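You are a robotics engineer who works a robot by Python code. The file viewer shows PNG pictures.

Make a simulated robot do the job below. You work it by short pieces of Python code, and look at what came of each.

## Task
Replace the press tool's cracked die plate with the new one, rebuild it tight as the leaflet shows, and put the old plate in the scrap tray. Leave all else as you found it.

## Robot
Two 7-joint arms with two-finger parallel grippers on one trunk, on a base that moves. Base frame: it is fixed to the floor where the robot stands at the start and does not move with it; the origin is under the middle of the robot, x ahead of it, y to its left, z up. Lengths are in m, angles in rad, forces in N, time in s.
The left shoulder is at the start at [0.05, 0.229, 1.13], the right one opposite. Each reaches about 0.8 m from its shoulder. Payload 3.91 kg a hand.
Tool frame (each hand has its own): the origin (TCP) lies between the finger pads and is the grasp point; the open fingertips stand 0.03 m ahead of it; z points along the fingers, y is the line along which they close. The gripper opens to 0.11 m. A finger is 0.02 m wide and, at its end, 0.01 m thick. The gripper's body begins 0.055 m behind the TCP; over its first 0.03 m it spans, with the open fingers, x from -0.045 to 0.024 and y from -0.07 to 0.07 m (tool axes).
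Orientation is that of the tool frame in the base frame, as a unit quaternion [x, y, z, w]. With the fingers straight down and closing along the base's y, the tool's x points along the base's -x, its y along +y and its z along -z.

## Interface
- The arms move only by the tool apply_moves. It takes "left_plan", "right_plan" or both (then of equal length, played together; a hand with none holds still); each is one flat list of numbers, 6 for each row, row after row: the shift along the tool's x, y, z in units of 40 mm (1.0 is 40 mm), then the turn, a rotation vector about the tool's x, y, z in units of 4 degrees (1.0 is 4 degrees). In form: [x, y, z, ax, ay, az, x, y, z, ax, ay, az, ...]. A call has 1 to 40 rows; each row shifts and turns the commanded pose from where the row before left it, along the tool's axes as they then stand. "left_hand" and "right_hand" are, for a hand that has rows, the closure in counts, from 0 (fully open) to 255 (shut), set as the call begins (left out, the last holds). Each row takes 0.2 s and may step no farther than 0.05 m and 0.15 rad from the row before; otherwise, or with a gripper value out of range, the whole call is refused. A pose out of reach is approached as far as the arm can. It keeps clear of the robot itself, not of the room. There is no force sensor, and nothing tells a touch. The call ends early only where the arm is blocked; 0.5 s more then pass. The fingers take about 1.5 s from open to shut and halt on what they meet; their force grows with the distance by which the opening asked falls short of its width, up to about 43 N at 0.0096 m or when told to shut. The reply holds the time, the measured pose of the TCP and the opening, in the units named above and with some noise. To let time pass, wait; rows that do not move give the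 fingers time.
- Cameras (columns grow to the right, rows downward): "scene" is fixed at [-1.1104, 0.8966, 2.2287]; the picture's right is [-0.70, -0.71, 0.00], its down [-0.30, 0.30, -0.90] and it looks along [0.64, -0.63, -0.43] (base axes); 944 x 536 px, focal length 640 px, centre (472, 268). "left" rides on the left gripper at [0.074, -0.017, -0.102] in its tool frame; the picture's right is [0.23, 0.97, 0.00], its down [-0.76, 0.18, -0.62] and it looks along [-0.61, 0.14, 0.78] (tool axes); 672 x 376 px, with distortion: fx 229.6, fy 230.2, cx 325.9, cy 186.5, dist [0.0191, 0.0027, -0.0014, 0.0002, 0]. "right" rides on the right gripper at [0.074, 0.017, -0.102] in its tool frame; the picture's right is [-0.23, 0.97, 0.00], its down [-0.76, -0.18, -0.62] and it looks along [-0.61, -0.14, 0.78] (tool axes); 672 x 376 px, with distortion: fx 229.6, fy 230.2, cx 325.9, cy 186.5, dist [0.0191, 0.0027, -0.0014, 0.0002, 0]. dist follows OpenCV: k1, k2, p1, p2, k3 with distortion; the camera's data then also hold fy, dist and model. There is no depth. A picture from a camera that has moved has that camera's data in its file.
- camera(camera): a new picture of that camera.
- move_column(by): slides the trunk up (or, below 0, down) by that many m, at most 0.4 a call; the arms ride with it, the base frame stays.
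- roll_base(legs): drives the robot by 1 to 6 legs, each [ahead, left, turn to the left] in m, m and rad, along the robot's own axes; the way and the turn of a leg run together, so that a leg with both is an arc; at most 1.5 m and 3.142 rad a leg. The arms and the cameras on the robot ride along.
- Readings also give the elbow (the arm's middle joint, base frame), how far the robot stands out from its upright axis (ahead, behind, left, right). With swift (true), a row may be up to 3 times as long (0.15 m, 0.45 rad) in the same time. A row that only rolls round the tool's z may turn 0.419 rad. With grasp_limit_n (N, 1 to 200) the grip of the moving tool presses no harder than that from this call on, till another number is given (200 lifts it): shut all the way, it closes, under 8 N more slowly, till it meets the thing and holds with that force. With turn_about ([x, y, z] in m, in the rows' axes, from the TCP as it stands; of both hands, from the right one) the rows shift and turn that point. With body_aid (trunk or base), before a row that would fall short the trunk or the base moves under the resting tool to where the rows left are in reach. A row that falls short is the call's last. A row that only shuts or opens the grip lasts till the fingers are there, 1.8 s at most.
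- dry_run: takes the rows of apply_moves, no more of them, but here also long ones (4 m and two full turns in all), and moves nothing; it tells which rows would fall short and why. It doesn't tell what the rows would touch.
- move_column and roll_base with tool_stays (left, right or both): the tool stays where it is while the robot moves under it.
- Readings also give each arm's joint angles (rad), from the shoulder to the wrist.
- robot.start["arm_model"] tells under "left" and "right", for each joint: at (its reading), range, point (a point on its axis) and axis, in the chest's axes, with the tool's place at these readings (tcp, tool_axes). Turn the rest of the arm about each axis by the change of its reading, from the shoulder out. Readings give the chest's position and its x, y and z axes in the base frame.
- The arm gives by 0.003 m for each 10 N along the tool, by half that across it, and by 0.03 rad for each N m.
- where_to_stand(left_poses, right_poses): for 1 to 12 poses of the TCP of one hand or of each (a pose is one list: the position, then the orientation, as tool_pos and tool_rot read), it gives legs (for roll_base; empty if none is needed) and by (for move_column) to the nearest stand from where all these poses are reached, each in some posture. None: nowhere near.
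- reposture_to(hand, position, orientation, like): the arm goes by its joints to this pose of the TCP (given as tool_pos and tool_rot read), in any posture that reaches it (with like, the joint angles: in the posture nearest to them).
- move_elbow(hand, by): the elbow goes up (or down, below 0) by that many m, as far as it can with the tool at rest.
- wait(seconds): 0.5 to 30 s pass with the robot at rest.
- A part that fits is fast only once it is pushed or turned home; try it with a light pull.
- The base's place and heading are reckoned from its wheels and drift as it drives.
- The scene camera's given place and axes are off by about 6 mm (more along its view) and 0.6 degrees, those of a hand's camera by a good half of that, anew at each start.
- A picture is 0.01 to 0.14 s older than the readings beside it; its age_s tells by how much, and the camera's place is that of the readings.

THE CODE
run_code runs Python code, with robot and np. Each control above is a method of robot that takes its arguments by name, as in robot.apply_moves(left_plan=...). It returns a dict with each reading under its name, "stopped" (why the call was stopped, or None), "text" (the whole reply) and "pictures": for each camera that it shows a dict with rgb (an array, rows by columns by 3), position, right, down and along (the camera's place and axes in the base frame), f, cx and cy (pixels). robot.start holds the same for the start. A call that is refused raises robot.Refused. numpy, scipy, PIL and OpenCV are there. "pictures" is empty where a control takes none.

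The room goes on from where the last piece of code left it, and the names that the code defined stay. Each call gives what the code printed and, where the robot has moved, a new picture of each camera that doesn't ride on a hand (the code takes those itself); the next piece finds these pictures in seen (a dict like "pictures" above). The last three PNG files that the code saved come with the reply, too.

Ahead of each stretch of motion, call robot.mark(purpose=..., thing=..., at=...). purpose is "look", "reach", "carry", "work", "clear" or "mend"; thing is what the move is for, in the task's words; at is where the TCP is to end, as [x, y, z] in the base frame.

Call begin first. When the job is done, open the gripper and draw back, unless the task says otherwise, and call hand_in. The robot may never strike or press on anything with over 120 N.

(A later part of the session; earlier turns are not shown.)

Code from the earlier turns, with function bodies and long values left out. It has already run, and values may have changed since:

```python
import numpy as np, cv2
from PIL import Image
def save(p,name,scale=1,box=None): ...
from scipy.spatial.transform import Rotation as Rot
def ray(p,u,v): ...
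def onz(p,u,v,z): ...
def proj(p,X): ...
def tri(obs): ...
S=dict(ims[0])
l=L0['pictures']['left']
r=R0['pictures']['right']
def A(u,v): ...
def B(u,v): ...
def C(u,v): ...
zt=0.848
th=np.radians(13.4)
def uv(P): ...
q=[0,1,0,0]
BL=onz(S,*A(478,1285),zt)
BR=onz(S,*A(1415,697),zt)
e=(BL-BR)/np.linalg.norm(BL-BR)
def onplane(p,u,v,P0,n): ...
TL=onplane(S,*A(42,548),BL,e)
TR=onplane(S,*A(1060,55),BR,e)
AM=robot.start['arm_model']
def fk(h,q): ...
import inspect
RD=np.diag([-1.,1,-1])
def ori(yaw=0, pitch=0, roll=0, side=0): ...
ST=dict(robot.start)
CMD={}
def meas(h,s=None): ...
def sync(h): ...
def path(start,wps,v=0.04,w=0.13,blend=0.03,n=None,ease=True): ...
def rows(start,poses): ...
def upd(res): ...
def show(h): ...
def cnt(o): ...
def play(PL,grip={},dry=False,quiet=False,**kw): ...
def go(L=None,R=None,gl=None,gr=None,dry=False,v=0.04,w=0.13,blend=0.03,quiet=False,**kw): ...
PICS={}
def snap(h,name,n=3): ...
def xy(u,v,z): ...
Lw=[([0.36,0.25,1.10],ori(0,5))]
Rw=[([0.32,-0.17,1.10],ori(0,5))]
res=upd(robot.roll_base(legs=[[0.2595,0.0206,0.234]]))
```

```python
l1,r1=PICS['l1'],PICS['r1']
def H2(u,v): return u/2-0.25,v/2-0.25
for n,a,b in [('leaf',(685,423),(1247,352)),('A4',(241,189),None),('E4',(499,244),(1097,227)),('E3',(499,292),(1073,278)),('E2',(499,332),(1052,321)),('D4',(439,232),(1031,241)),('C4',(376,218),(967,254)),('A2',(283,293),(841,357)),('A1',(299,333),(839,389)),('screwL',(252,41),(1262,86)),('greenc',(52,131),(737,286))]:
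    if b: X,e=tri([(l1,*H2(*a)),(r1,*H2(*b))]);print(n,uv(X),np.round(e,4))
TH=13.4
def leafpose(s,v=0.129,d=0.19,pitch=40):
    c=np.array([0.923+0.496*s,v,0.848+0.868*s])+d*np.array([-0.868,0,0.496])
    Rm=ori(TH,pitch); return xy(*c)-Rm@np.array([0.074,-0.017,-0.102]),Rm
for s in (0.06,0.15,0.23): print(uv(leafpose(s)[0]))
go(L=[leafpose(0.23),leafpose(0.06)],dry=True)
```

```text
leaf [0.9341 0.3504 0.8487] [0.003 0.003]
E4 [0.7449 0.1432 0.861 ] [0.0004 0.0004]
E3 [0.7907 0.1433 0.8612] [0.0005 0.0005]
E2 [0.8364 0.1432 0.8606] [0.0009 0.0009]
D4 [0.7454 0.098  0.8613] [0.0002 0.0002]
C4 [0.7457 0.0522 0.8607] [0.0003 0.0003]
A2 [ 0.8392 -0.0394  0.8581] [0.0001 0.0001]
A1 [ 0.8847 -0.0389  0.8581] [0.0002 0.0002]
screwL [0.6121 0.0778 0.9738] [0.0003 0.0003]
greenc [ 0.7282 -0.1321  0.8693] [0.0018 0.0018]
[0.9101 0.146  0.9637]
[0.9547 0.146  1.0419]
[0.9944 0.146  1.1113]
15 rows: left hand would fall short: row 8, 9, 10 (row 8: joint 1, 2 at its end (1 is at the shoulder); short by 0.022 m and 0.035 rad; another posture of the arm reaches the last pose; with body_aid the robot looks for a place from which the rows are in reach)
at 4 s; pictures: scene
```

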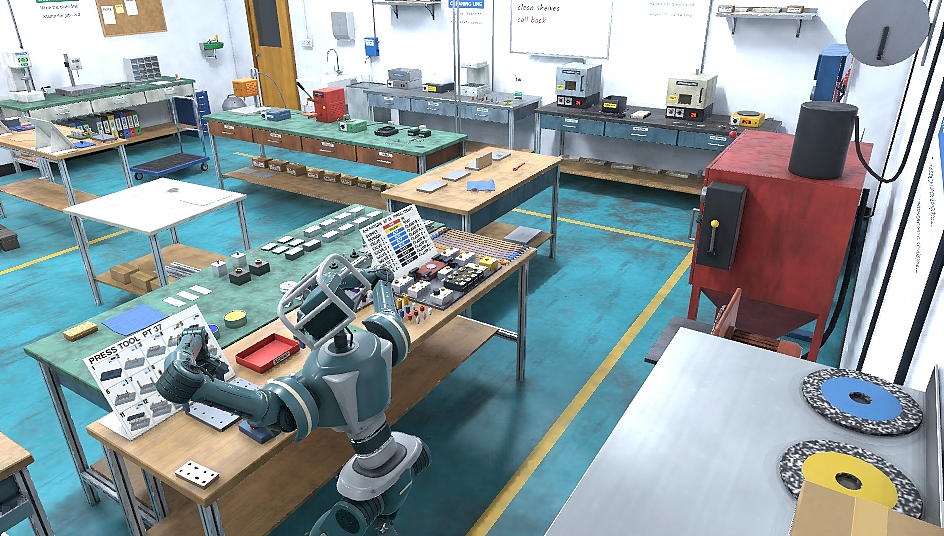

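```python
def leafpose(s,v=0.14,d=0.19,pitch=40):
    c=np.array([0.932+0.496*s,v,0.848+0.868*s])+d*np.array([-0.868,0,0.496])
    Rm=ori(TH,pitch); return xy(*c)-Rm@np.array([0.074,-0.017,-0.102]),Rm
for s,d,p in [(0.2,0.2,46),(0.19,0.2,50),(0.17,0.2,52),(0.21,0.22,45),(0.15,0.19,56)]:
    print(s,d,p,uv(leafpose(s,d=d,pitch=p)[0])); go(L=[leafpose(s,d=d,pitch=p),leafpose(0.08,d=0.19,pitch=38)],dry=True)
```

```text
0.2 0.2 46 [0.9824 0.157  1.1032]
14 rows: left hand would fall short: row 9, 10 (row 9: joint 1, 2 at its end (1 is at the shoulder); short by 0.033 m and 0.052 rad; another posture of the arm reaches the last pose; with body_aid the robot looks for a place from which the rows are in reach)
0.19 0.2 50 [0.9783 0.157  1.1032]
14 rows: left hand would fall short: row 9, 10 (row 9: joint 1, 2 at its end (1 is at the shoulder); short by 0.02 m and 0.035 rad; another posture of the arm reaches the last pose; with body_aid the robot looks for a place from which the rows are in reach)
0.17 0.2 52 [0.9687 0.157  1.0903]
13 rows: left hand would fall short: row 9, 10 (row 9: joint 1, 2 at its end (1 is at the shoulder); short by 0.024 m and 0.052 rad; another posture of the arm reaches the last pose; with body_aid the robot looks for a place from which the rows are in reach)
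0.21 0.22 45 [0.9697 0.157  1.1196]
14 rows: left hand would fall short: row 9, 10 (row 9: joint 1, 2 at its end (1 is at the shoulder); short by 0.036 m and 0.07 rad; another posture of the arm reaches the last pose; with body_aid the robot looks for a place from which the rows are in reach)
0.15 0.19 56 [0.9674 0.157  1.0768]
13 rows: left hand would fall short: row 9, 10, 11, 12 (row 9: joint 1, 2 at its end (1 is at the shoulder); short by 0.011 m and 0.017 rad; another posture of the arm reaches the last pose; with body_aid the robot looks for a place from which the rows are in reach)
at 4 s; pictures: scene
```

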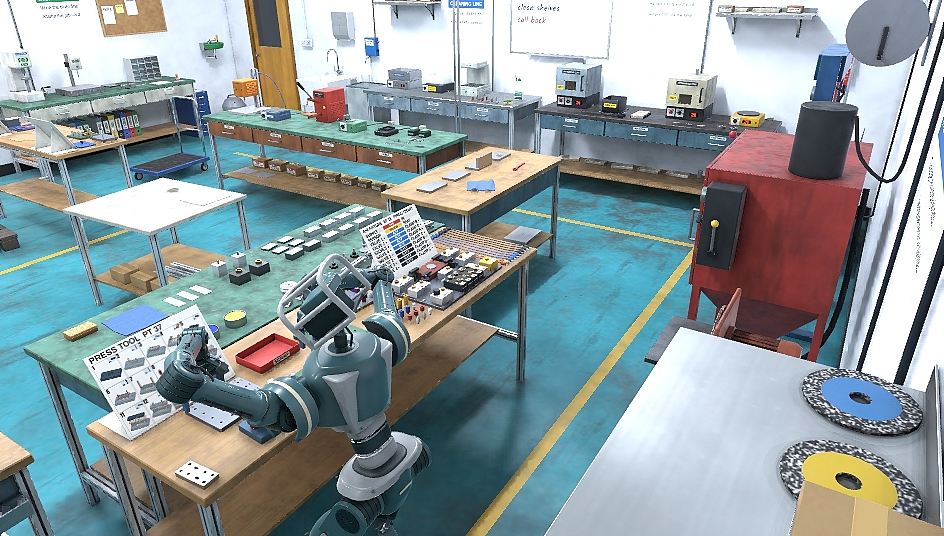

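```python
from scipy.optimize import least_squares
def chest(): return np.array(ST['chest position']),np.array(ST['chest axes']).T
def fkw(h,q):
    c,Cm=chest();p,Rm,pts=fk(h,q);return c+Cm@p,Cm@Rm,[c+Cm@x for x in pts]
def ik(h,p,Rm,q0,wq=0.01):
    lo,hi=np.array(AM[h]['range']).T;q0=np.clip(q0,lo+1e-3,hi-1e-3)
    def f(q):
        a,b,_=fkw(h,q);return np.r_[(a-p)*10,Rot.from_matrix(b@Rm.T).as_rotvec()*2,(q-q0)*wq]
    s=least_squares(f,q0,bounds=(lo,hi));return s.x,np.linalg.norm(s.fun[:6])
qL=np.array(ST['left_joint angles'])
print(fkw('left',ST['right_joint angles'])[0],fkw('right',ST['right_joint angles'])[0],np.round(fkw('left',ST['right_joint angles'])[1],2))
tgt=leafpose(0.2,d=0.30,pitch=42);print(uv(tgt[0]))
for q0 in ([1.6,0.6,-1.2,1.5,-1.2,1.2,-1.5],[1.6,0.6,-1.2,1.5,1.9,-1.2,1.5],[1.2,0.9,-0.9,1.5,2.2,-1.2,1.0]):
    q,e=ik('left',*tgt,np.array(q0));print(q.round(2),e,uv(fkw('left',q)[2][3]))
    for f in np.linspace(0,1,7):
        a,b,pts=fkw('left',qL+(q-qL)*f);print('   ',uv(a).round(3),uv(b[:,2]).round(2),uv(pts[3]).round(2))
```

```text
[0.5337 0.2915 1.0974] [ 0.6143 -0.0371  1.0975] [[-0.97 -0.24  0.08]
 [-0.24  0.97  0.02]
 [-0.09 -0.   -1.  ]]
[0.894  0.157  1.1441]
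[ 1.91  0.58 -1.58  1.46 -1.88  1.31 -2.23] 4.2901505919163396e-05 [0.5696 0.374  1.219 ]
    [0.626 0.243 1.098] [ 0.08  0.   -1.  ] [0.39 0.43 1.34]
    [0.745 0.385 1.189] [ 0.8   0.06 -0.6 ] [0.32 0.49 1.28]
    [0.781 0.467 1.258] [ 1.    0.05 -0.02] [0.31 0.52 1.19]
    [0.81  0.413 1.268] [ 0.91 -0.28  0.32] [0.36 0.53 1.11]
    [0.833 0.257 1.224] [ 0.65 -0.74  0.16] [0.44 0.5  1.09]
    [0.848 0.138 1.139] [ 0.46 -0.75 -0.47] [0.53 0.45 1.13]
    [0.894 0.157 1.144] [ 0.67  0.   -0.74] [0.57 0.37 1.22]
[ 1.89  0.58 -1.56  1.46  1.25 -1.32  0.91] 3.686121970850223e-05 [0.5707 0.374  1.2158]
    [0.626 0.243 1.098] [ 0.08  0.   -1.  ] [0.39 0.43 1.34]
    [0.653 0.355 1.124] [ 0.31 -0.1  -0.94] [0.32 0.49 1.28]
    [0.676 0.417 1.096] [ 0.44 -0.21 -0.87] [0.31 0.52 1.19]
    [0.728 0.406 1.053] [ 0.48 -0.32 -0.82] [0.36 0.53 1.11]
    [0.799 0.332 1.041] [ 0.47 -0.35 -0.81] [0.44 0.5  1.09]
    [0.857 0.236 1.072] [ 0.51 -0.25 -0.82] [0.53 0.45 1.13]
    [0.894 0.157 1.144] [ 0.67  0.   -0.74] [0.57 0.37 1.22]
[ 1.76  0.57 -1.36  1.46  1.13 -1.43  0.87] 6.558987484967423e-05 [0.5806 0.371  1.1859]
    [0.626 0.243 1.098] [ 0.08  0.   -1.  ] [0.39 0.43 1.34]
    [0.653 0.354 1.126] [ 0.31 -0.08 -0.95] [0.32 0.49 1.28]
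    [0.675 0.421 1.1  ] [ 0.44 -0.17 -0.88] [0.31 0.52 1.19]
    [0.725 0.418 1.058] [ 0.49 -0.26 -0.83] [0.36 0.53 1.11]
    [0.796 0.351 1.042] [ 0.49 -0.3  -0.82] [0.44 0.5  1.08]
    [0.858 0.252 1.072] [ 0.52 -0.21 -0.82] [0.53 0.44 1.11]
    [0.894 0.157 1.144] [ 0.67 -0.   -0.74] [0.58 0.37 1.19]
at 4 s; pictures: none, as the robot has not moved
```

```python
tgt=leafpose(0.205,d=0.21,pitch=42)
q,e=ik('left',*tgt,np.array([1.8,0.57,-1.4,1.2,1.2,-1.32,0.9]));print(q.round(2),e)
for f in np.linspace(0,1,9):
    a,b,pts=fkw('left',qL+(q-qL)*f);x=uv(a+0.03*b[:,2]);print(x.round(3),'gap',round((x-[0.932,0,0.848])@[-0.868,0,0.496],3))
robot.mark(purpose='look',thing='leaflet',at=[float(x) for x in tgt[0]])
res=upd(robot.reposture_to(hand='left',position=[float(x) for x in tgt[0]],orientation=[float(x) for x in Rot.from_matrix(tgt[1]).as_quat()],like=[float(x) for x in q]))
CMD['left']=tgt;show('left')
def rect(p,O,ex,ey,w,h,res,interp=cv2.INTER_CUBIC):
    a,b=np.meshgrid(np.arange(int(w/res))*res,np.arange(int(h/res))*res)
    X=O+a.reshape(-1,1)*ex+b.reshape(-1,1)*ey
    U=proj(p,X).astype(np.float32).reshape(a.shape+(2,))
    return cv2.remap(p['rgb'],U[...,0],U[...,1],interp)
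def leafimg(p,name,s0=0.31,h=0.32,v0=0.36,w=0.44,res=0.00028):
    Image.fromarray(rect(p,xy(0.932+0.496*s0,v0,0.848+0.868*s0),xy(0,-1,0),xy(-0.496,0,-0.868),w,h,res)).save(name)
p=snap('left','leaf1',6);save(p,'l.png',2);leafimg(p,'a.png')
```

```text
[ 1.73  0.4  -1.46  1.06  1.16 -1.21  0.7 ] 3.1825200522018594e-05
[0.629 0.243 1.068] gap 0.373
[0.672 0.336 1.1  ] gap 0.351
[0.697 0.415 1.091] gap 0.324
[0.73  0.453 1.049] gap 0.275
[0.782 0.44  0.999] gap 0.206
[0.845 0.383 0.968] gap 0.135
[0.906 0.302 0.97 ] gap 0.082
[0.957 0.222 1.006] gap 0.057
[0.995 0.157 1.082] gap 0.061
left t=8.4 pos [0.9128 0.3774 1.103 ] err mm [ 1.1 -1.2 -0.8] rot err deg [-0.14 -0.14 -0.17] open 0.1098 q [ 1.7   0.39 -1.39  1.04  1.11 -1.24  0.68]
at 8 s; pictures: scene, l.png, a.png
```

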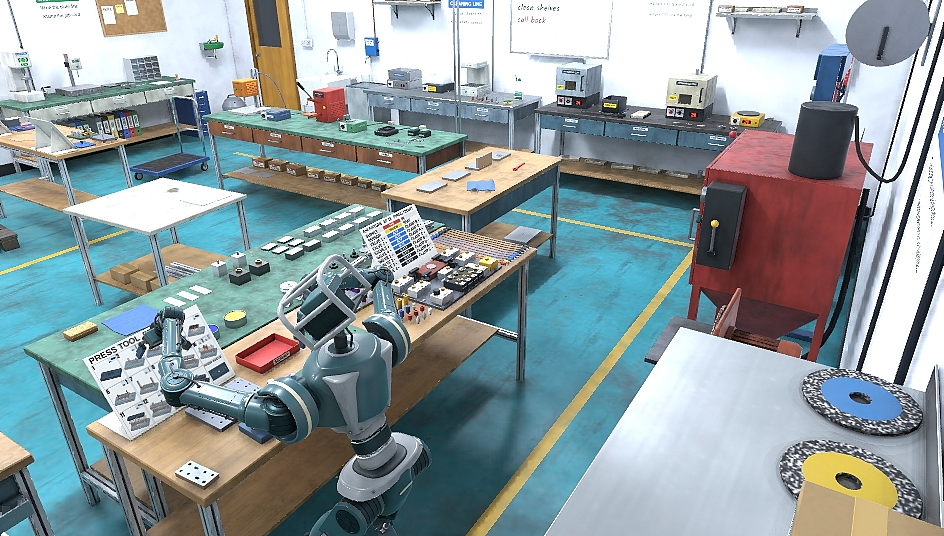

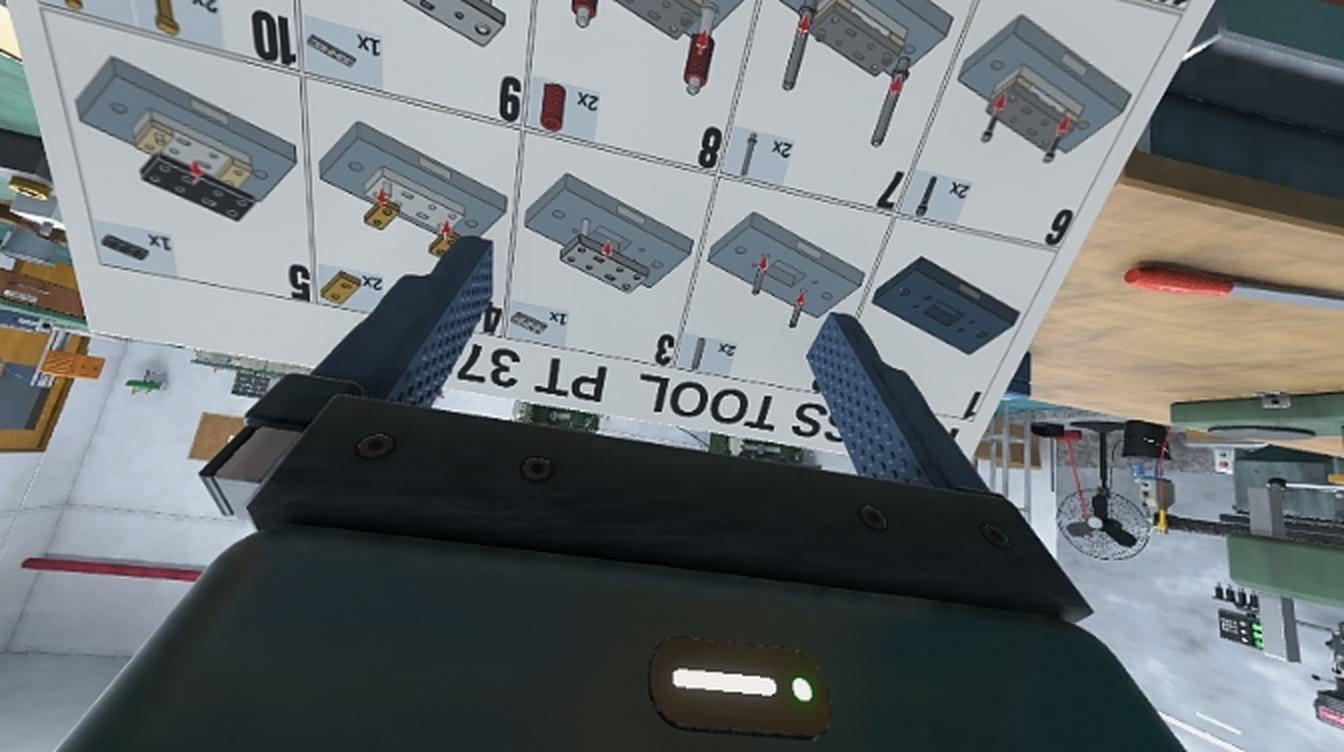

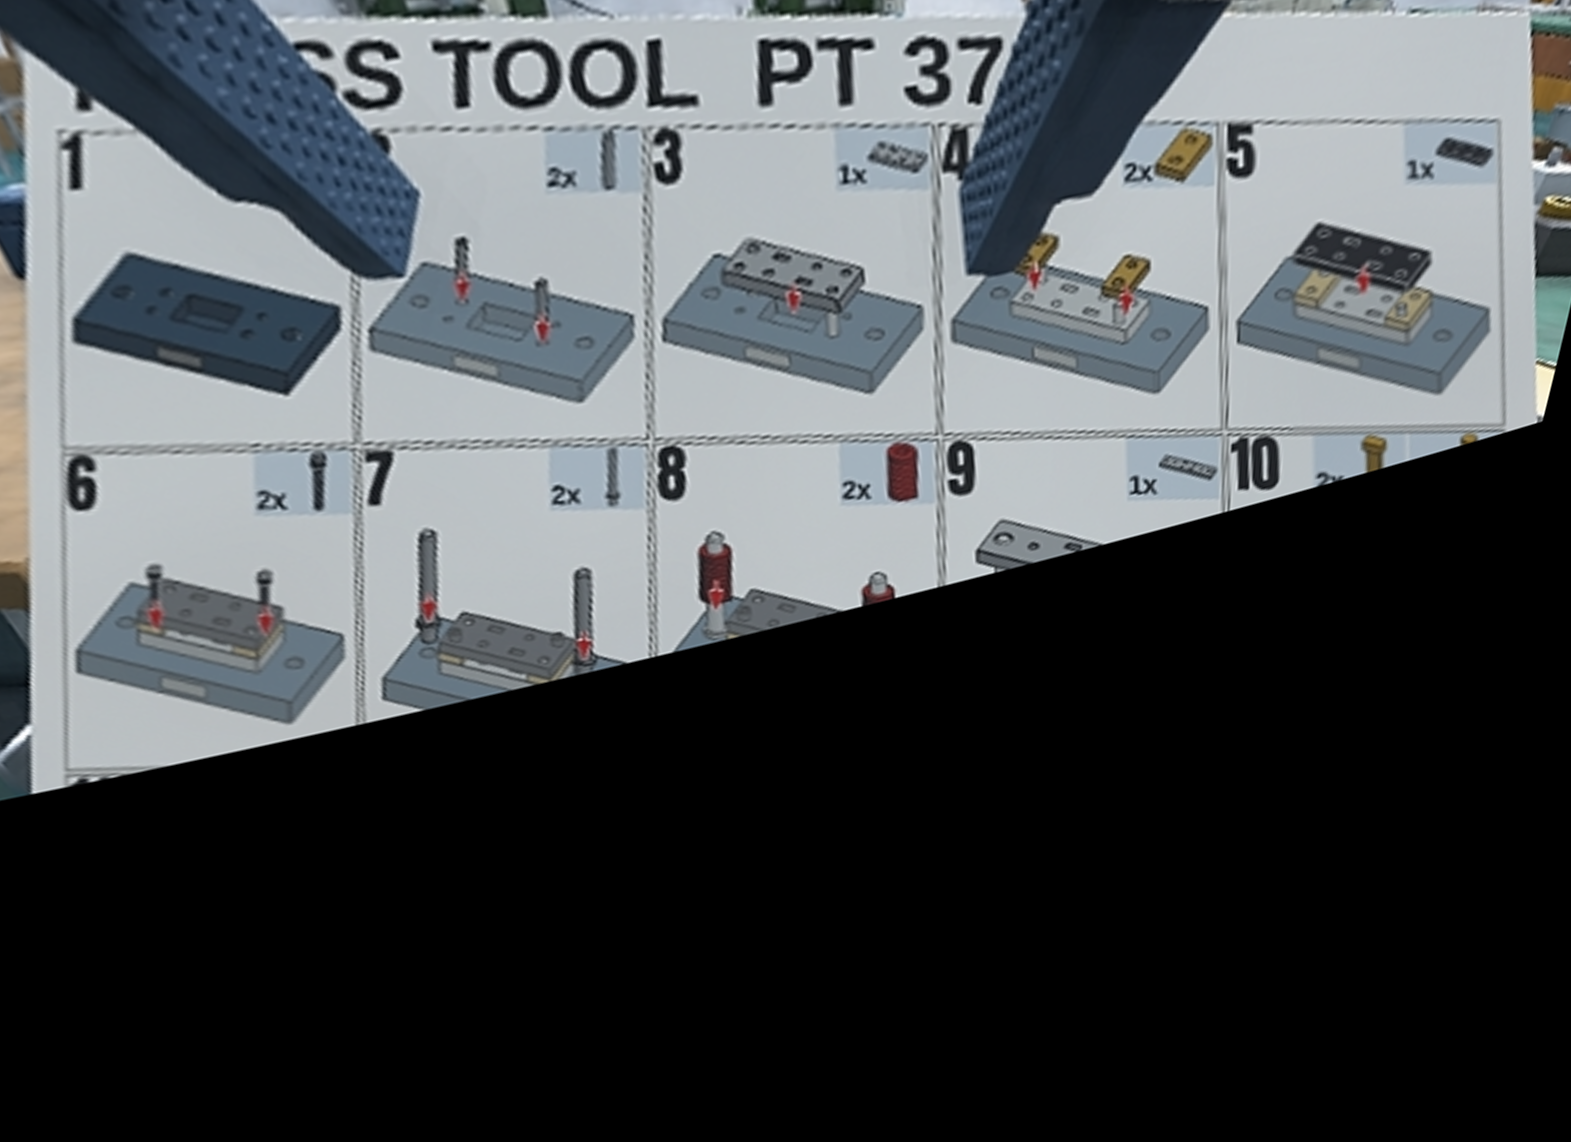

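```python
def leafpose(s,v=0.14,d=0.19,pitch=40,roll=0):
    c=np.array([0.932+0.496*s,v,0.848+0.868*s])+d*np.array([-0.868,0,0.496])
    Rm=ori(TH,pitch,roll); return xy(*c)-Rm@np.array([0.074,-0.017,-0.102]),Rm
tgt=leafpose(0.075,v=0.12,d=0.205,pitch=39,roll=10);print(uv(tgt[0]))
go(L=[tgt],dry=True)
robot.mark(purpose='look',thing='leaflet',at=[float(x) for x in tgt[0]])
go(L=[tgt])
p=snap('left','leaf2',6);leafimg(p,'a.png',s0=0.2,h=0.21,v0=0.36,w=0.24,res=0.00016);leafimg(p,'b.png',s0=0.2,h=0.21,v0=0.16,w=0.24,res=0.00016)
leafimg(PICS['leaf1'],'c.png',s0=0.28,h=0.1,v0=0.28,w=0.35,res=0.00018)
```

```text
[0.9144 0.1239 0.9832]
5 rows: every row is in reach
left t=9.8 pos [0.8596 0.3348 0.9827] err mm [-1.2  2.4 -0.5] rot err deg [ 0.01 -0.39  0.1 ] open 0.1098 q [ 1.52  0.5  -1.51  1.44  0.95 -1.21  0.85]
at 10 s; pictures: scene, a.png, b.png, c.png
```

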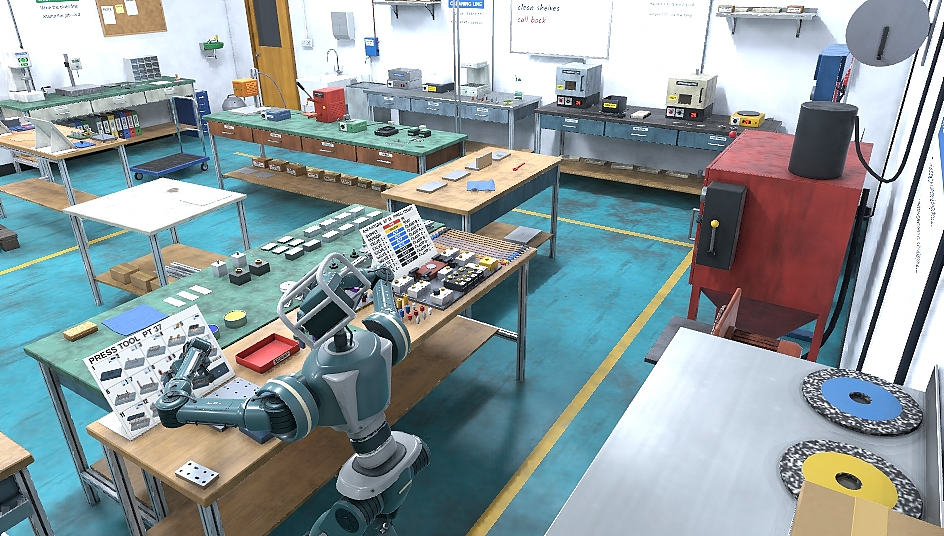

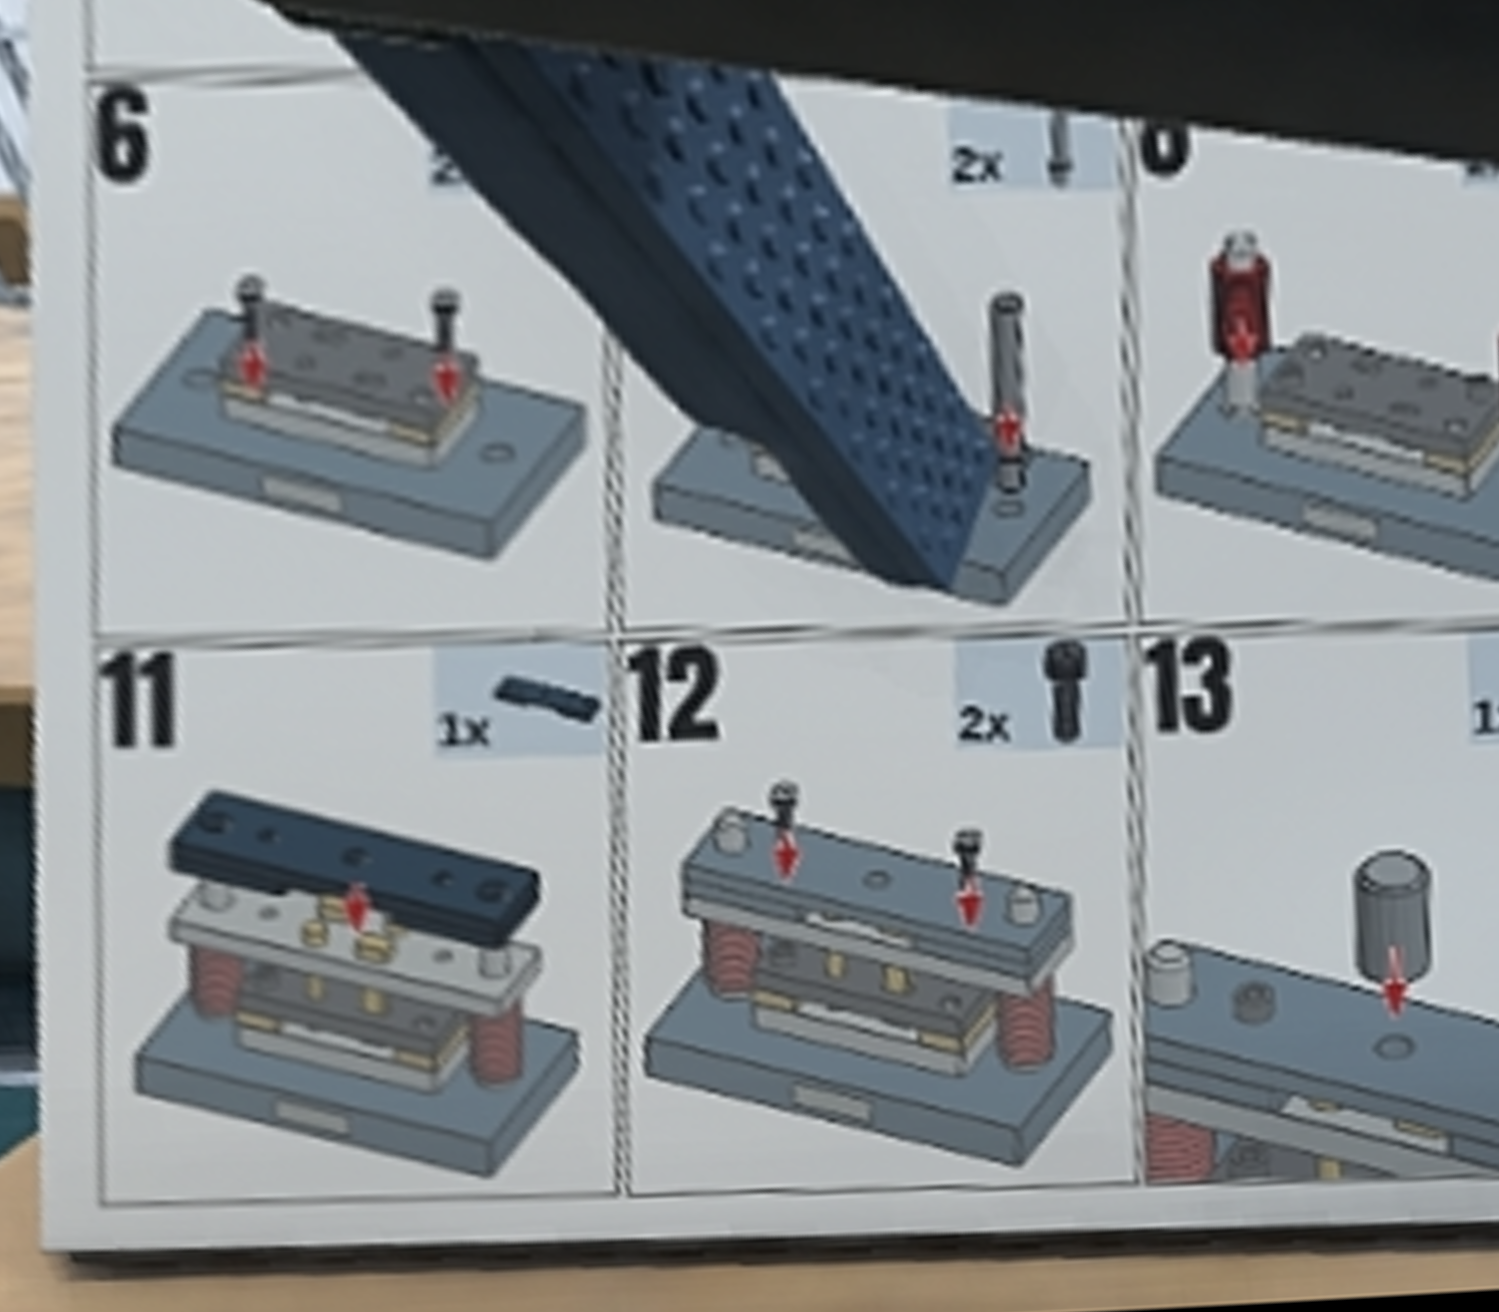

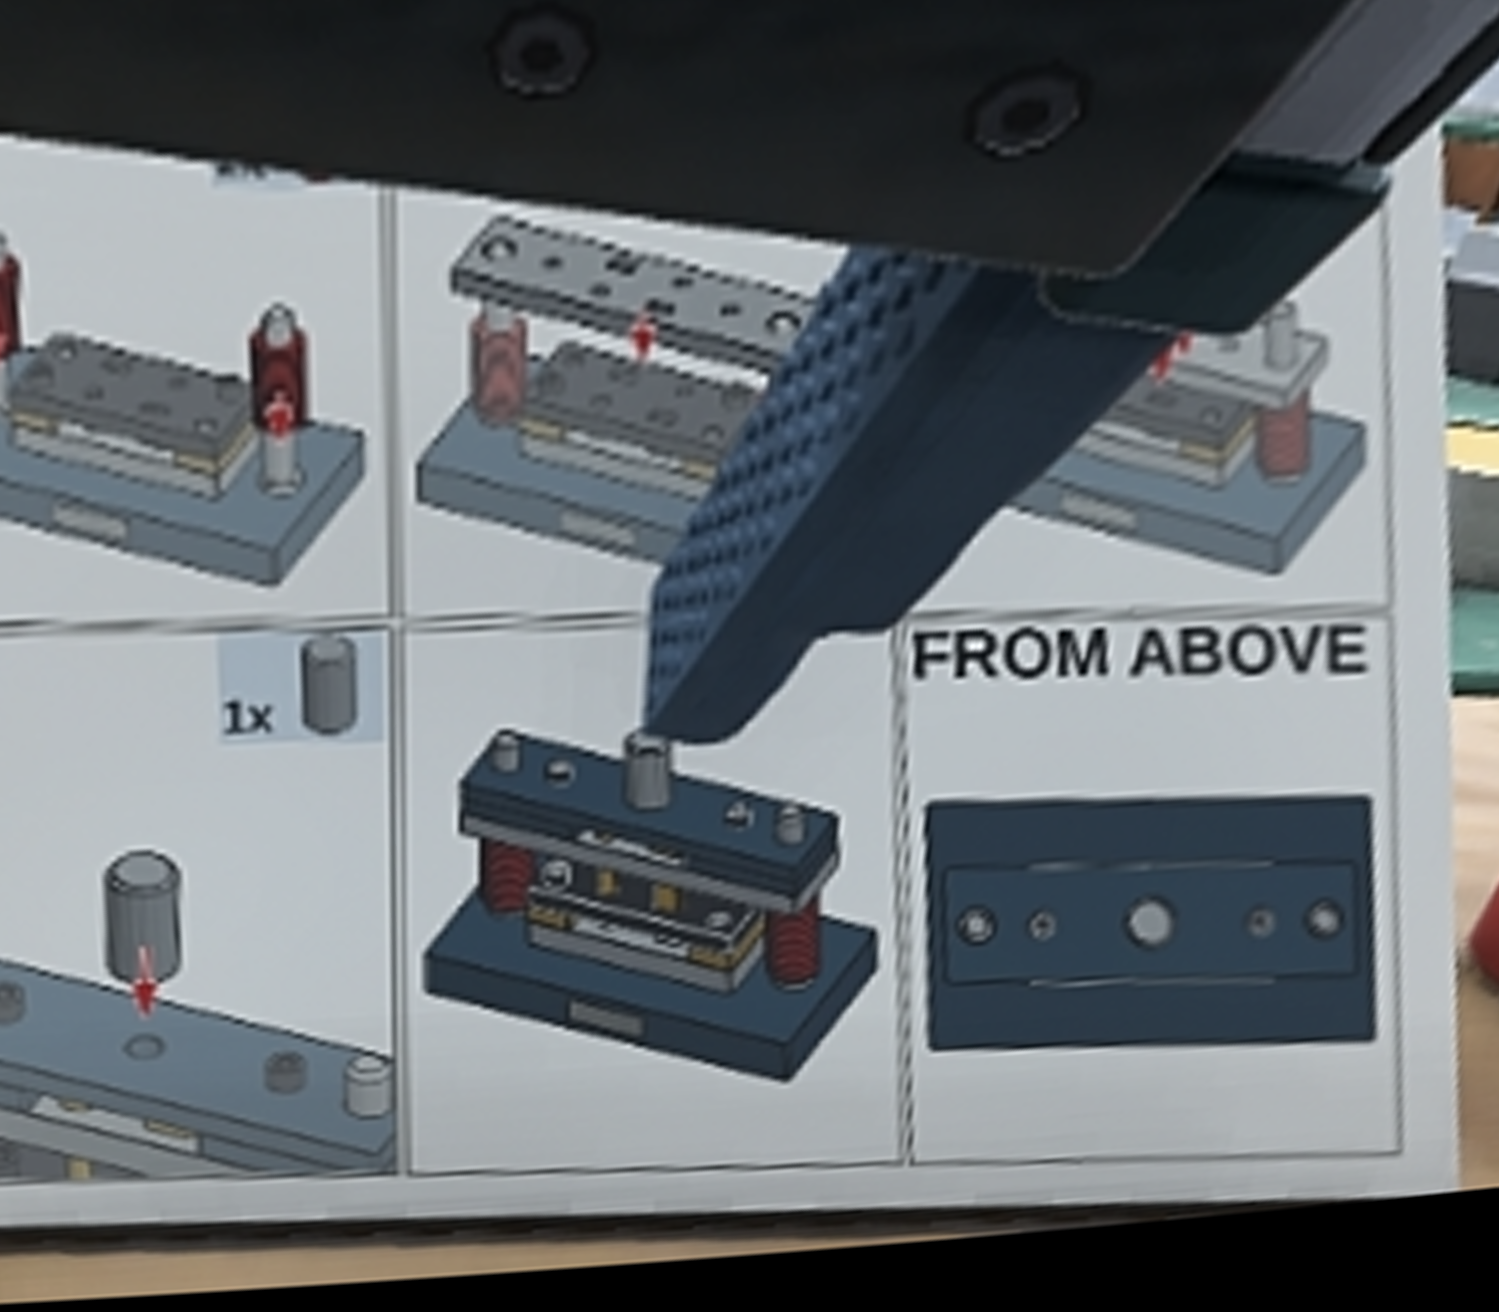

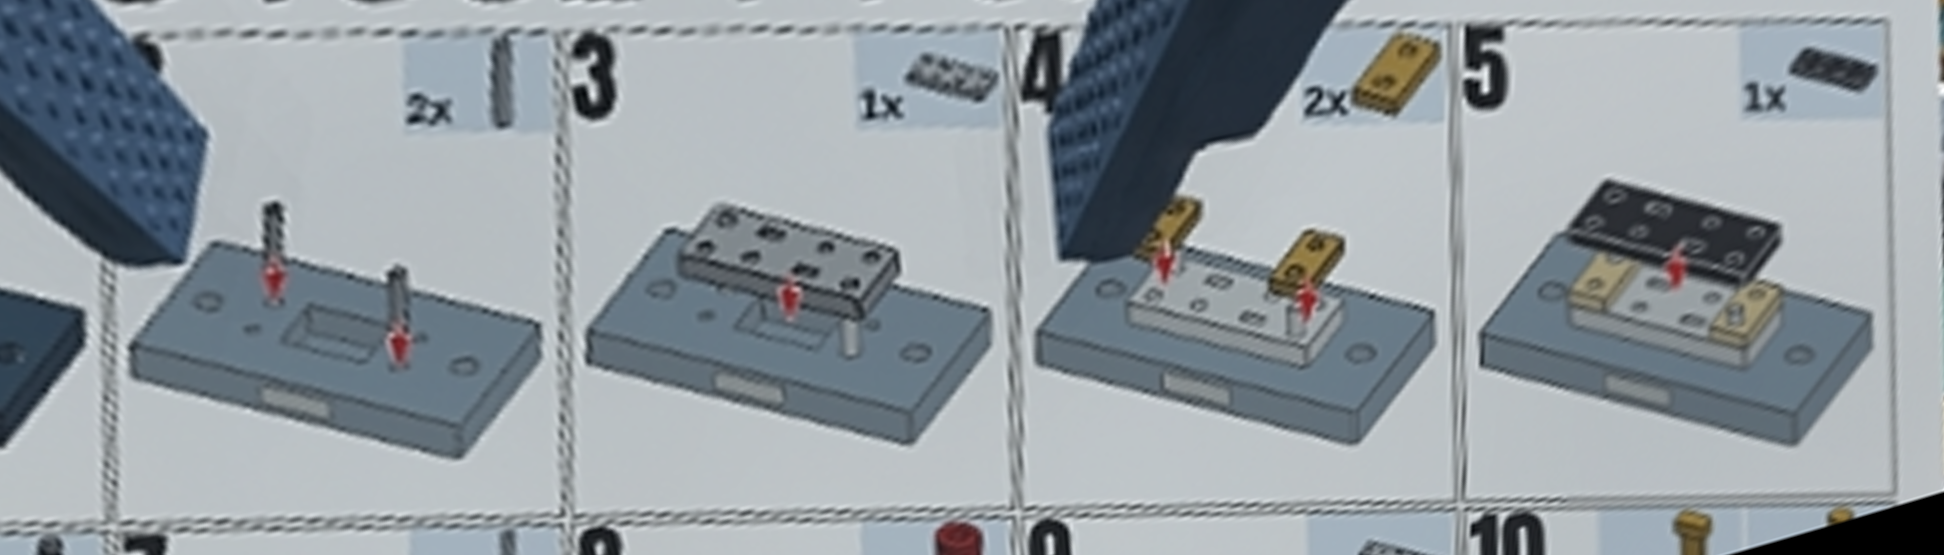

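```python
ps=[robot.camera(camera='right')['pictures']['right'] for i in range(10)]
print(np.std([p['position'] for p in ps],0)*1000,np.std([p['along'] for p in ps],0)*1000)
print(np.array([p['position'] for p in ps])[:4])
print(np.std([p['rgb'].astype(float) for p in ps],0).mean())
def top(p,u0,u1,v0,v1,z,res=0.0003):
    return rect(p,xy(u1,v1,z),xy(0,-1,0),xy(-1,0,0),v1-v0,u1-u0,res)
r1=snap('right','r1',8)
Image.fromarray(top(r1,0.5,0.8,-0.4,0.1,0.866,0.00033)).save('a.png')
Image.fromarray(top(l1,0.5,0.8,-0.05,0.42,0.858,0.00033)).save('b.png')
save(S,'c.png',14,(300,345,350,400))
```

```text
[0. 0. 0.] [0. 0. 0.]
[[ 0.5298 -0.0395  1.1944]
 [ 0.5298 -0.0395  1.1944]
 [ 0.5298 -0.0395  1.1944]
 [ 0.5298 -0.0395  1.1944]]
5.7888973124348855
at 10 s; pictures: a.png, b.png, c.png
```

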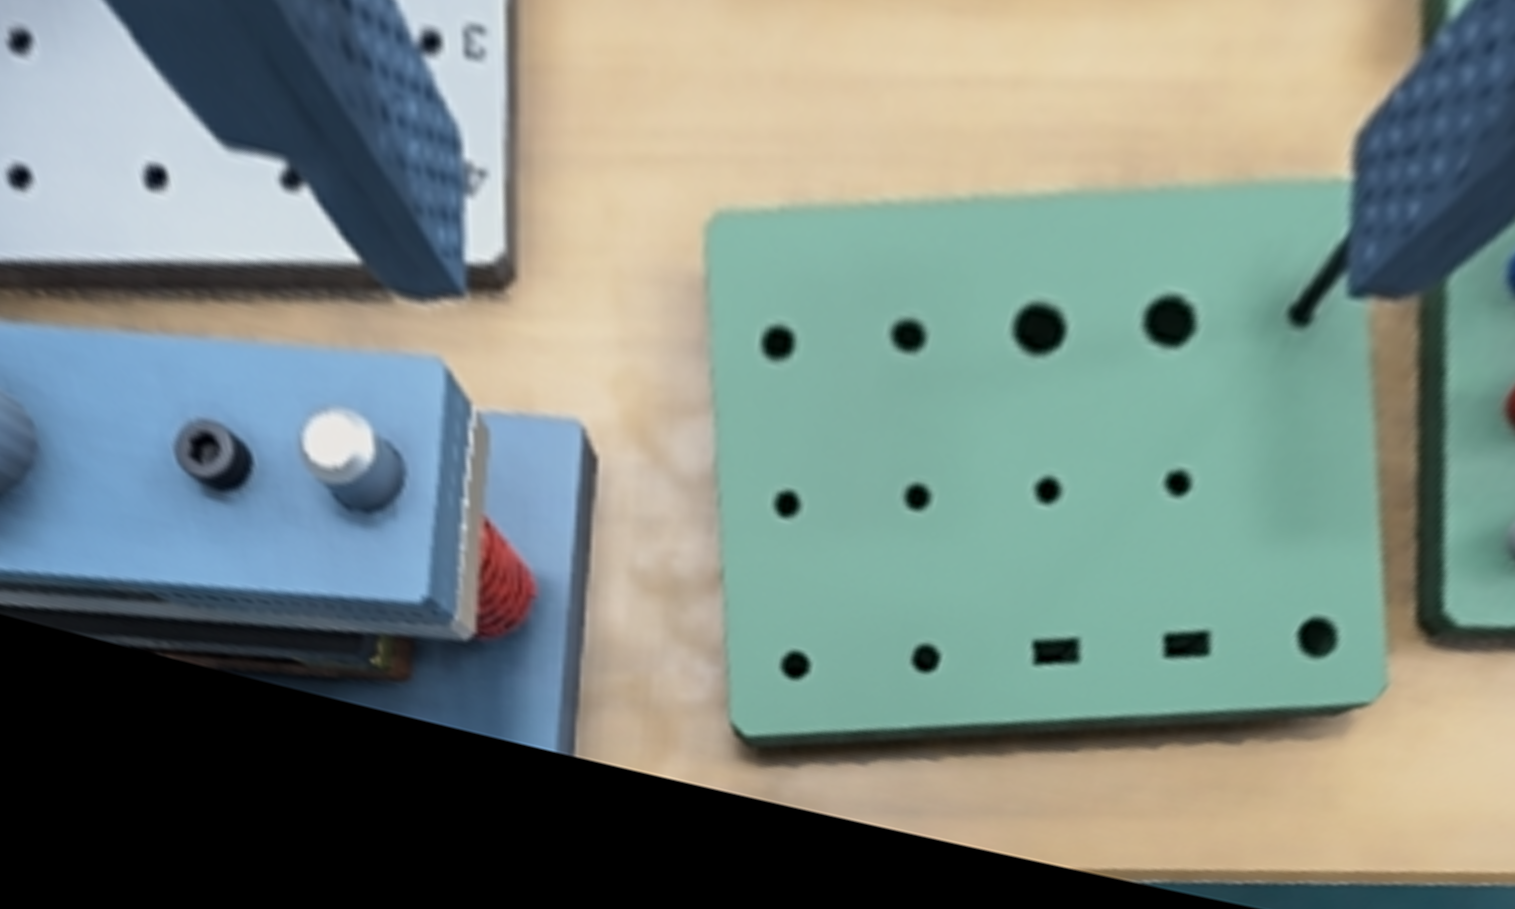

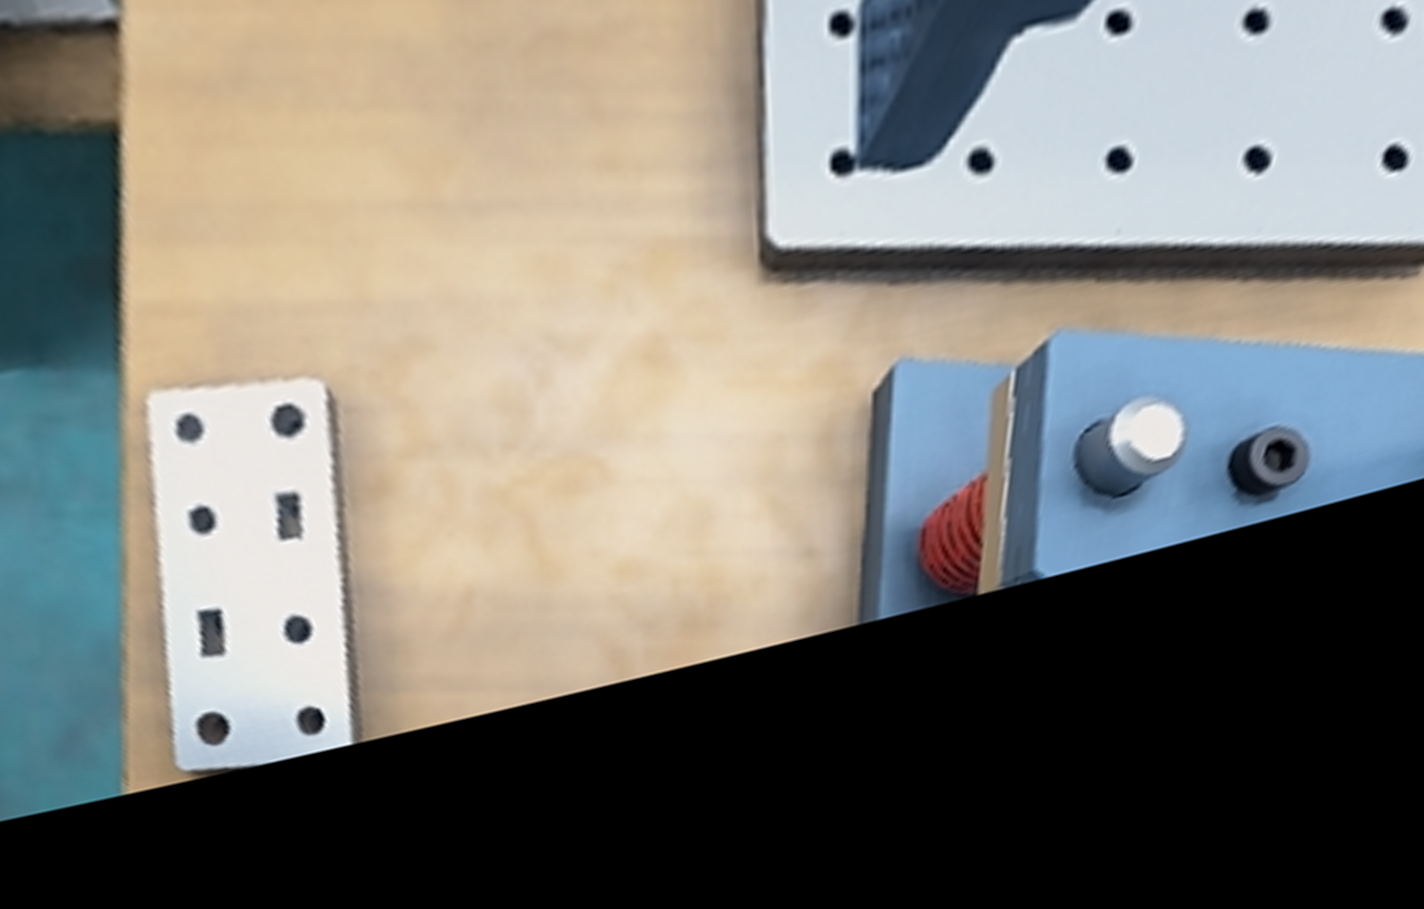

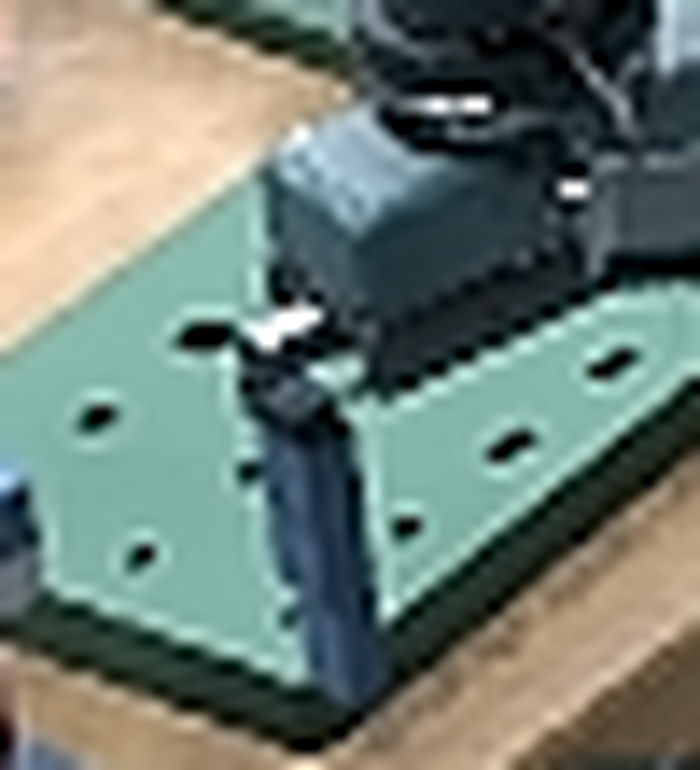

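```python
c0,C0=chest();print(uv(c0))
def emu(P,Rm,turn,du,dv):
    Q=Rot.from_euler('z',turn,degrees=True).as_matrix()
    return c0+Q.T@(P-c0-xy(du,dv,0)),Q.T@Rm
for cand in [(0,0,0),(0,0,0.09),(10,0,0.06),(15,0,0.04)]:
    print(cand)
    for n,P,Rm in [('new',xy(0.61,0.336,0.88),ori(TH+4,0)),('newlean',xy(0.61,0.336,0.88),ori(TH+4,12)),('tray',xy(0.92,-0.22,0.90),ori(TH,15)),('key',xy(0.695,-0.33,0.96),ori(TH,0))]:
        p_,R_=emu(P,Rm,*cand)
        w=[(p_+[0,0,0.12],R_),(p_,R_)]
        t=robot.dry_run(right_plan=rows(CMD['right'],path(CMD['right'],w)))['text']
        q,e=ik('right',p_,R_,np.array(ST['right_joint angles']))
        print('  ',n,q.round(2),round(e,3),t[:170])
```

```text
[ 0.2671 -0.0091  1.1335]
(0, 0, 0)
   new [ 1.32 -0.4  -1.57  1.17 -1.84  1.25 -1.63] 0.968 right hand would fall short: row 11, 12, 13, 14, 15, 16 (row 11: joint 2 at its end (1 is at the shoulder); short by 0.026 m and 0.0 rad; no clear posture reaches the las
   newlean [ 1.28 -0.4  -1.57  1.26 -2.09  1.28 -1.55] 0.945 right hand would fall short: row 11, 12, 13, 14, 15, 16 (row 11: joint 2 at its end (1 is at the shoulder); short by 0.024 m and 0.0 rad; no clear posture reaches the las
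   tray [ 1.51  0.46 -1.63  1.   -1.71  1.25 -2.57] 0.0 every row is in reach
   key [ 1.57  1.17 -1.51  1.9  -1.56  1.62 -2.41] 0.0 every row is in reach
(0, 0, 0.09)
   new [ 1.35 -0.4  -1.57  1.17 -1.79  1.46 -1.64] 0.308 right hand would fall short: row 11, 12 (row 11: joint 2 at its end (1 is at the shoulder); short by 0.017 m and 0.0 rad; no clear posture reaches the last pose from here
   newlean [ 1.31 -0.4  -1.57  1.27 -2.05  1.51 -1.54] 0.286 right hand would fall short: row 11, 12 (row 11: joint 2 at its end (1 is at the shoulder); short by 0.014 m and 0.0 rad; no clear posture reaches the last pose from here
   tray [ 1.49  0.61 -1.6   0.96 -1.68  1.23 -2.76] 0.0 every row is in reach
   key [ 1.57  1.32 -1.52  1.76 -1.56  1.62 -2.69] 0.0 every row is in reach
(10, 0, 0.06)
   new [ 1.38 -0.4  -1.57  1.02 -1.76  1.51 -1.6 ] 0.106 right hand would fall short: row 10, 11 (row 10: the arm would meet the other arm; short by 0.016 m and 0.0 rad; no clear posture reaches the last pose from here; it does
   newlean [ 1.35 -0.4  -1.57  1.14 -2.    1.55 -1.49] 0.096 right hand would fall short: row 11 (row 11: joint 2 at its end (1 is at the shoulder); short by 0.015 m and 0.0 rad; no clear posture reaches the last pose from here; it
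   tray [ 1.49  0.9  -1.6   1.25 -1.73  1.24 -2.58] 0.0 every row is in reach
   key [ 1.59  1.59 -1.54  1.95 -1.55  1.62 -2.6 ] 0.0 every row is in reach
(15, 0, 0.04)
   new [ 1.4  -0.4  -1.57  0.94 -1.74  1.52 -1.6 ] 0.039 right hand would fall short: row 10, 11 (row 10: the arm would meet the other arm; short by 0.031 m and 0.017 rad; no clear posture reaches the last pose from here; it do
   newlean [ 1.37 -0.4  -1.57  1.06 -1.98  1.56 -1.47] 0.031 right hand would fall short: row 10, 11 (row 10: the arm would meet the other arm; short by 0.013 m and 0.0 rad; no clear posture reaches the last pose from here; it does
   tray [ 1.48  1.02 -1.6   1.36 -1.75  1.25 -2.5 ] 0.0 every row is in reach
   key [ 1.61  1.71 -1.55  2.04 -1.55  1.63 -2.55] 0.0 every row is in reach
at 10 s; pictures: scene
```

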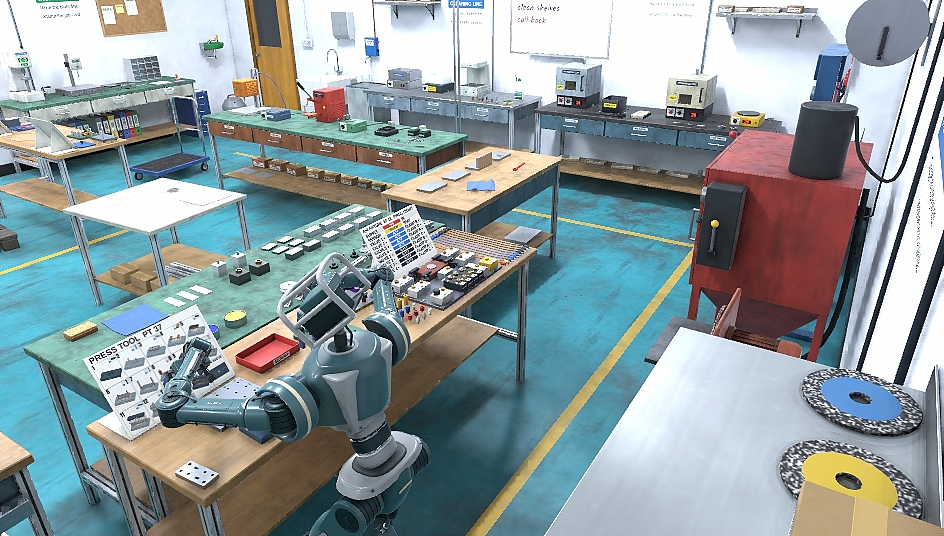

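```python
Lw=[(xy(0.80,0.25,1.02),ori(TH+2,22,4)),(xy(0.60,0.32,0.99),ori(TH+4,0))]
Rw=[(xy(0.655,-0.29,1.05),ori(TH+15,0))]
go(Lw,Rw,dry=True)
robot.mark(purpose='reach',thing='new die plate',at=[float(x) for x in Lw[-1][0]])
go(Lw,Rw,gl=cnt(0.085),gr=cnt(0.04),blend=0.1)
save(snap('left','l2',6),'l.png',2);save(snap('right','r2',6),'r.png',2)
for rl in (-90,0,90):
    for h,P in (('right',xy(0.61,0,0.93)),('left',xy(0.61,0,0.98))):
        q0=np.array(ST[h+'_joint angles']);q0[6]=0
        q,e=ik(h,P,ori(TH-4,0,rl),q0);print(h,rl,q.round(2),round(e,3),'cam side',uv(ori(TH,0,rl)[:,0]).round(1))
```

```text
11 rows: every row is in reach
left t=12.4 pos [0.5112 0.4518 0.9882] err mm [ 1.7  1.5 -1.8] rot err deg [0.11 0.02 0.09] open 0.0851 q [ 1.5   1.41 -1.34  2.22  1.66 -1.7   0.88]
right t=12.4 pos [ 0.7058 -0.1311  1.0515] err mm [ 1.4 -0.8  1.5] rot err deg [-0.08 -0.14 -0.05] open 0.0399 q [ 1.7   1.13 -1.38  2.03 -1.38  1.83 -2.47]
right -90 [ 2.32 -0.08 -2.34  1.94 -0.84  0.71  3.  ] 0.0 cam side [-0. -1.  0.]
left -90 [ 2.17  0.21 -2.05  1.98  2.04 -1.08  3.  ] 0.0 cam side [-0. -1.  0.]
right 0 [ 1.51  0.27 -1.57  1.94 -1.63  1.57 -1.39] 0.0 cam side [-1.  0.  0.]
left 0 [ 1.56  0.32 -1.46  1.98  1.61 -1.68  1.59] 0.0 cam side [-1.  0.  0.]
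right 90 [ 1.49  0.27 -1.55  1.94 -1.64  1.6   0.17] 0.0 cam side [-0.  1.  0.]
left 90 [ 1.55  0.31 -1.44  1.98  1.6  -1.69  0.02] 0.0 cam side [-0.  1.  0.]
at 12 s; pictures: scene, l.png, r.png
```

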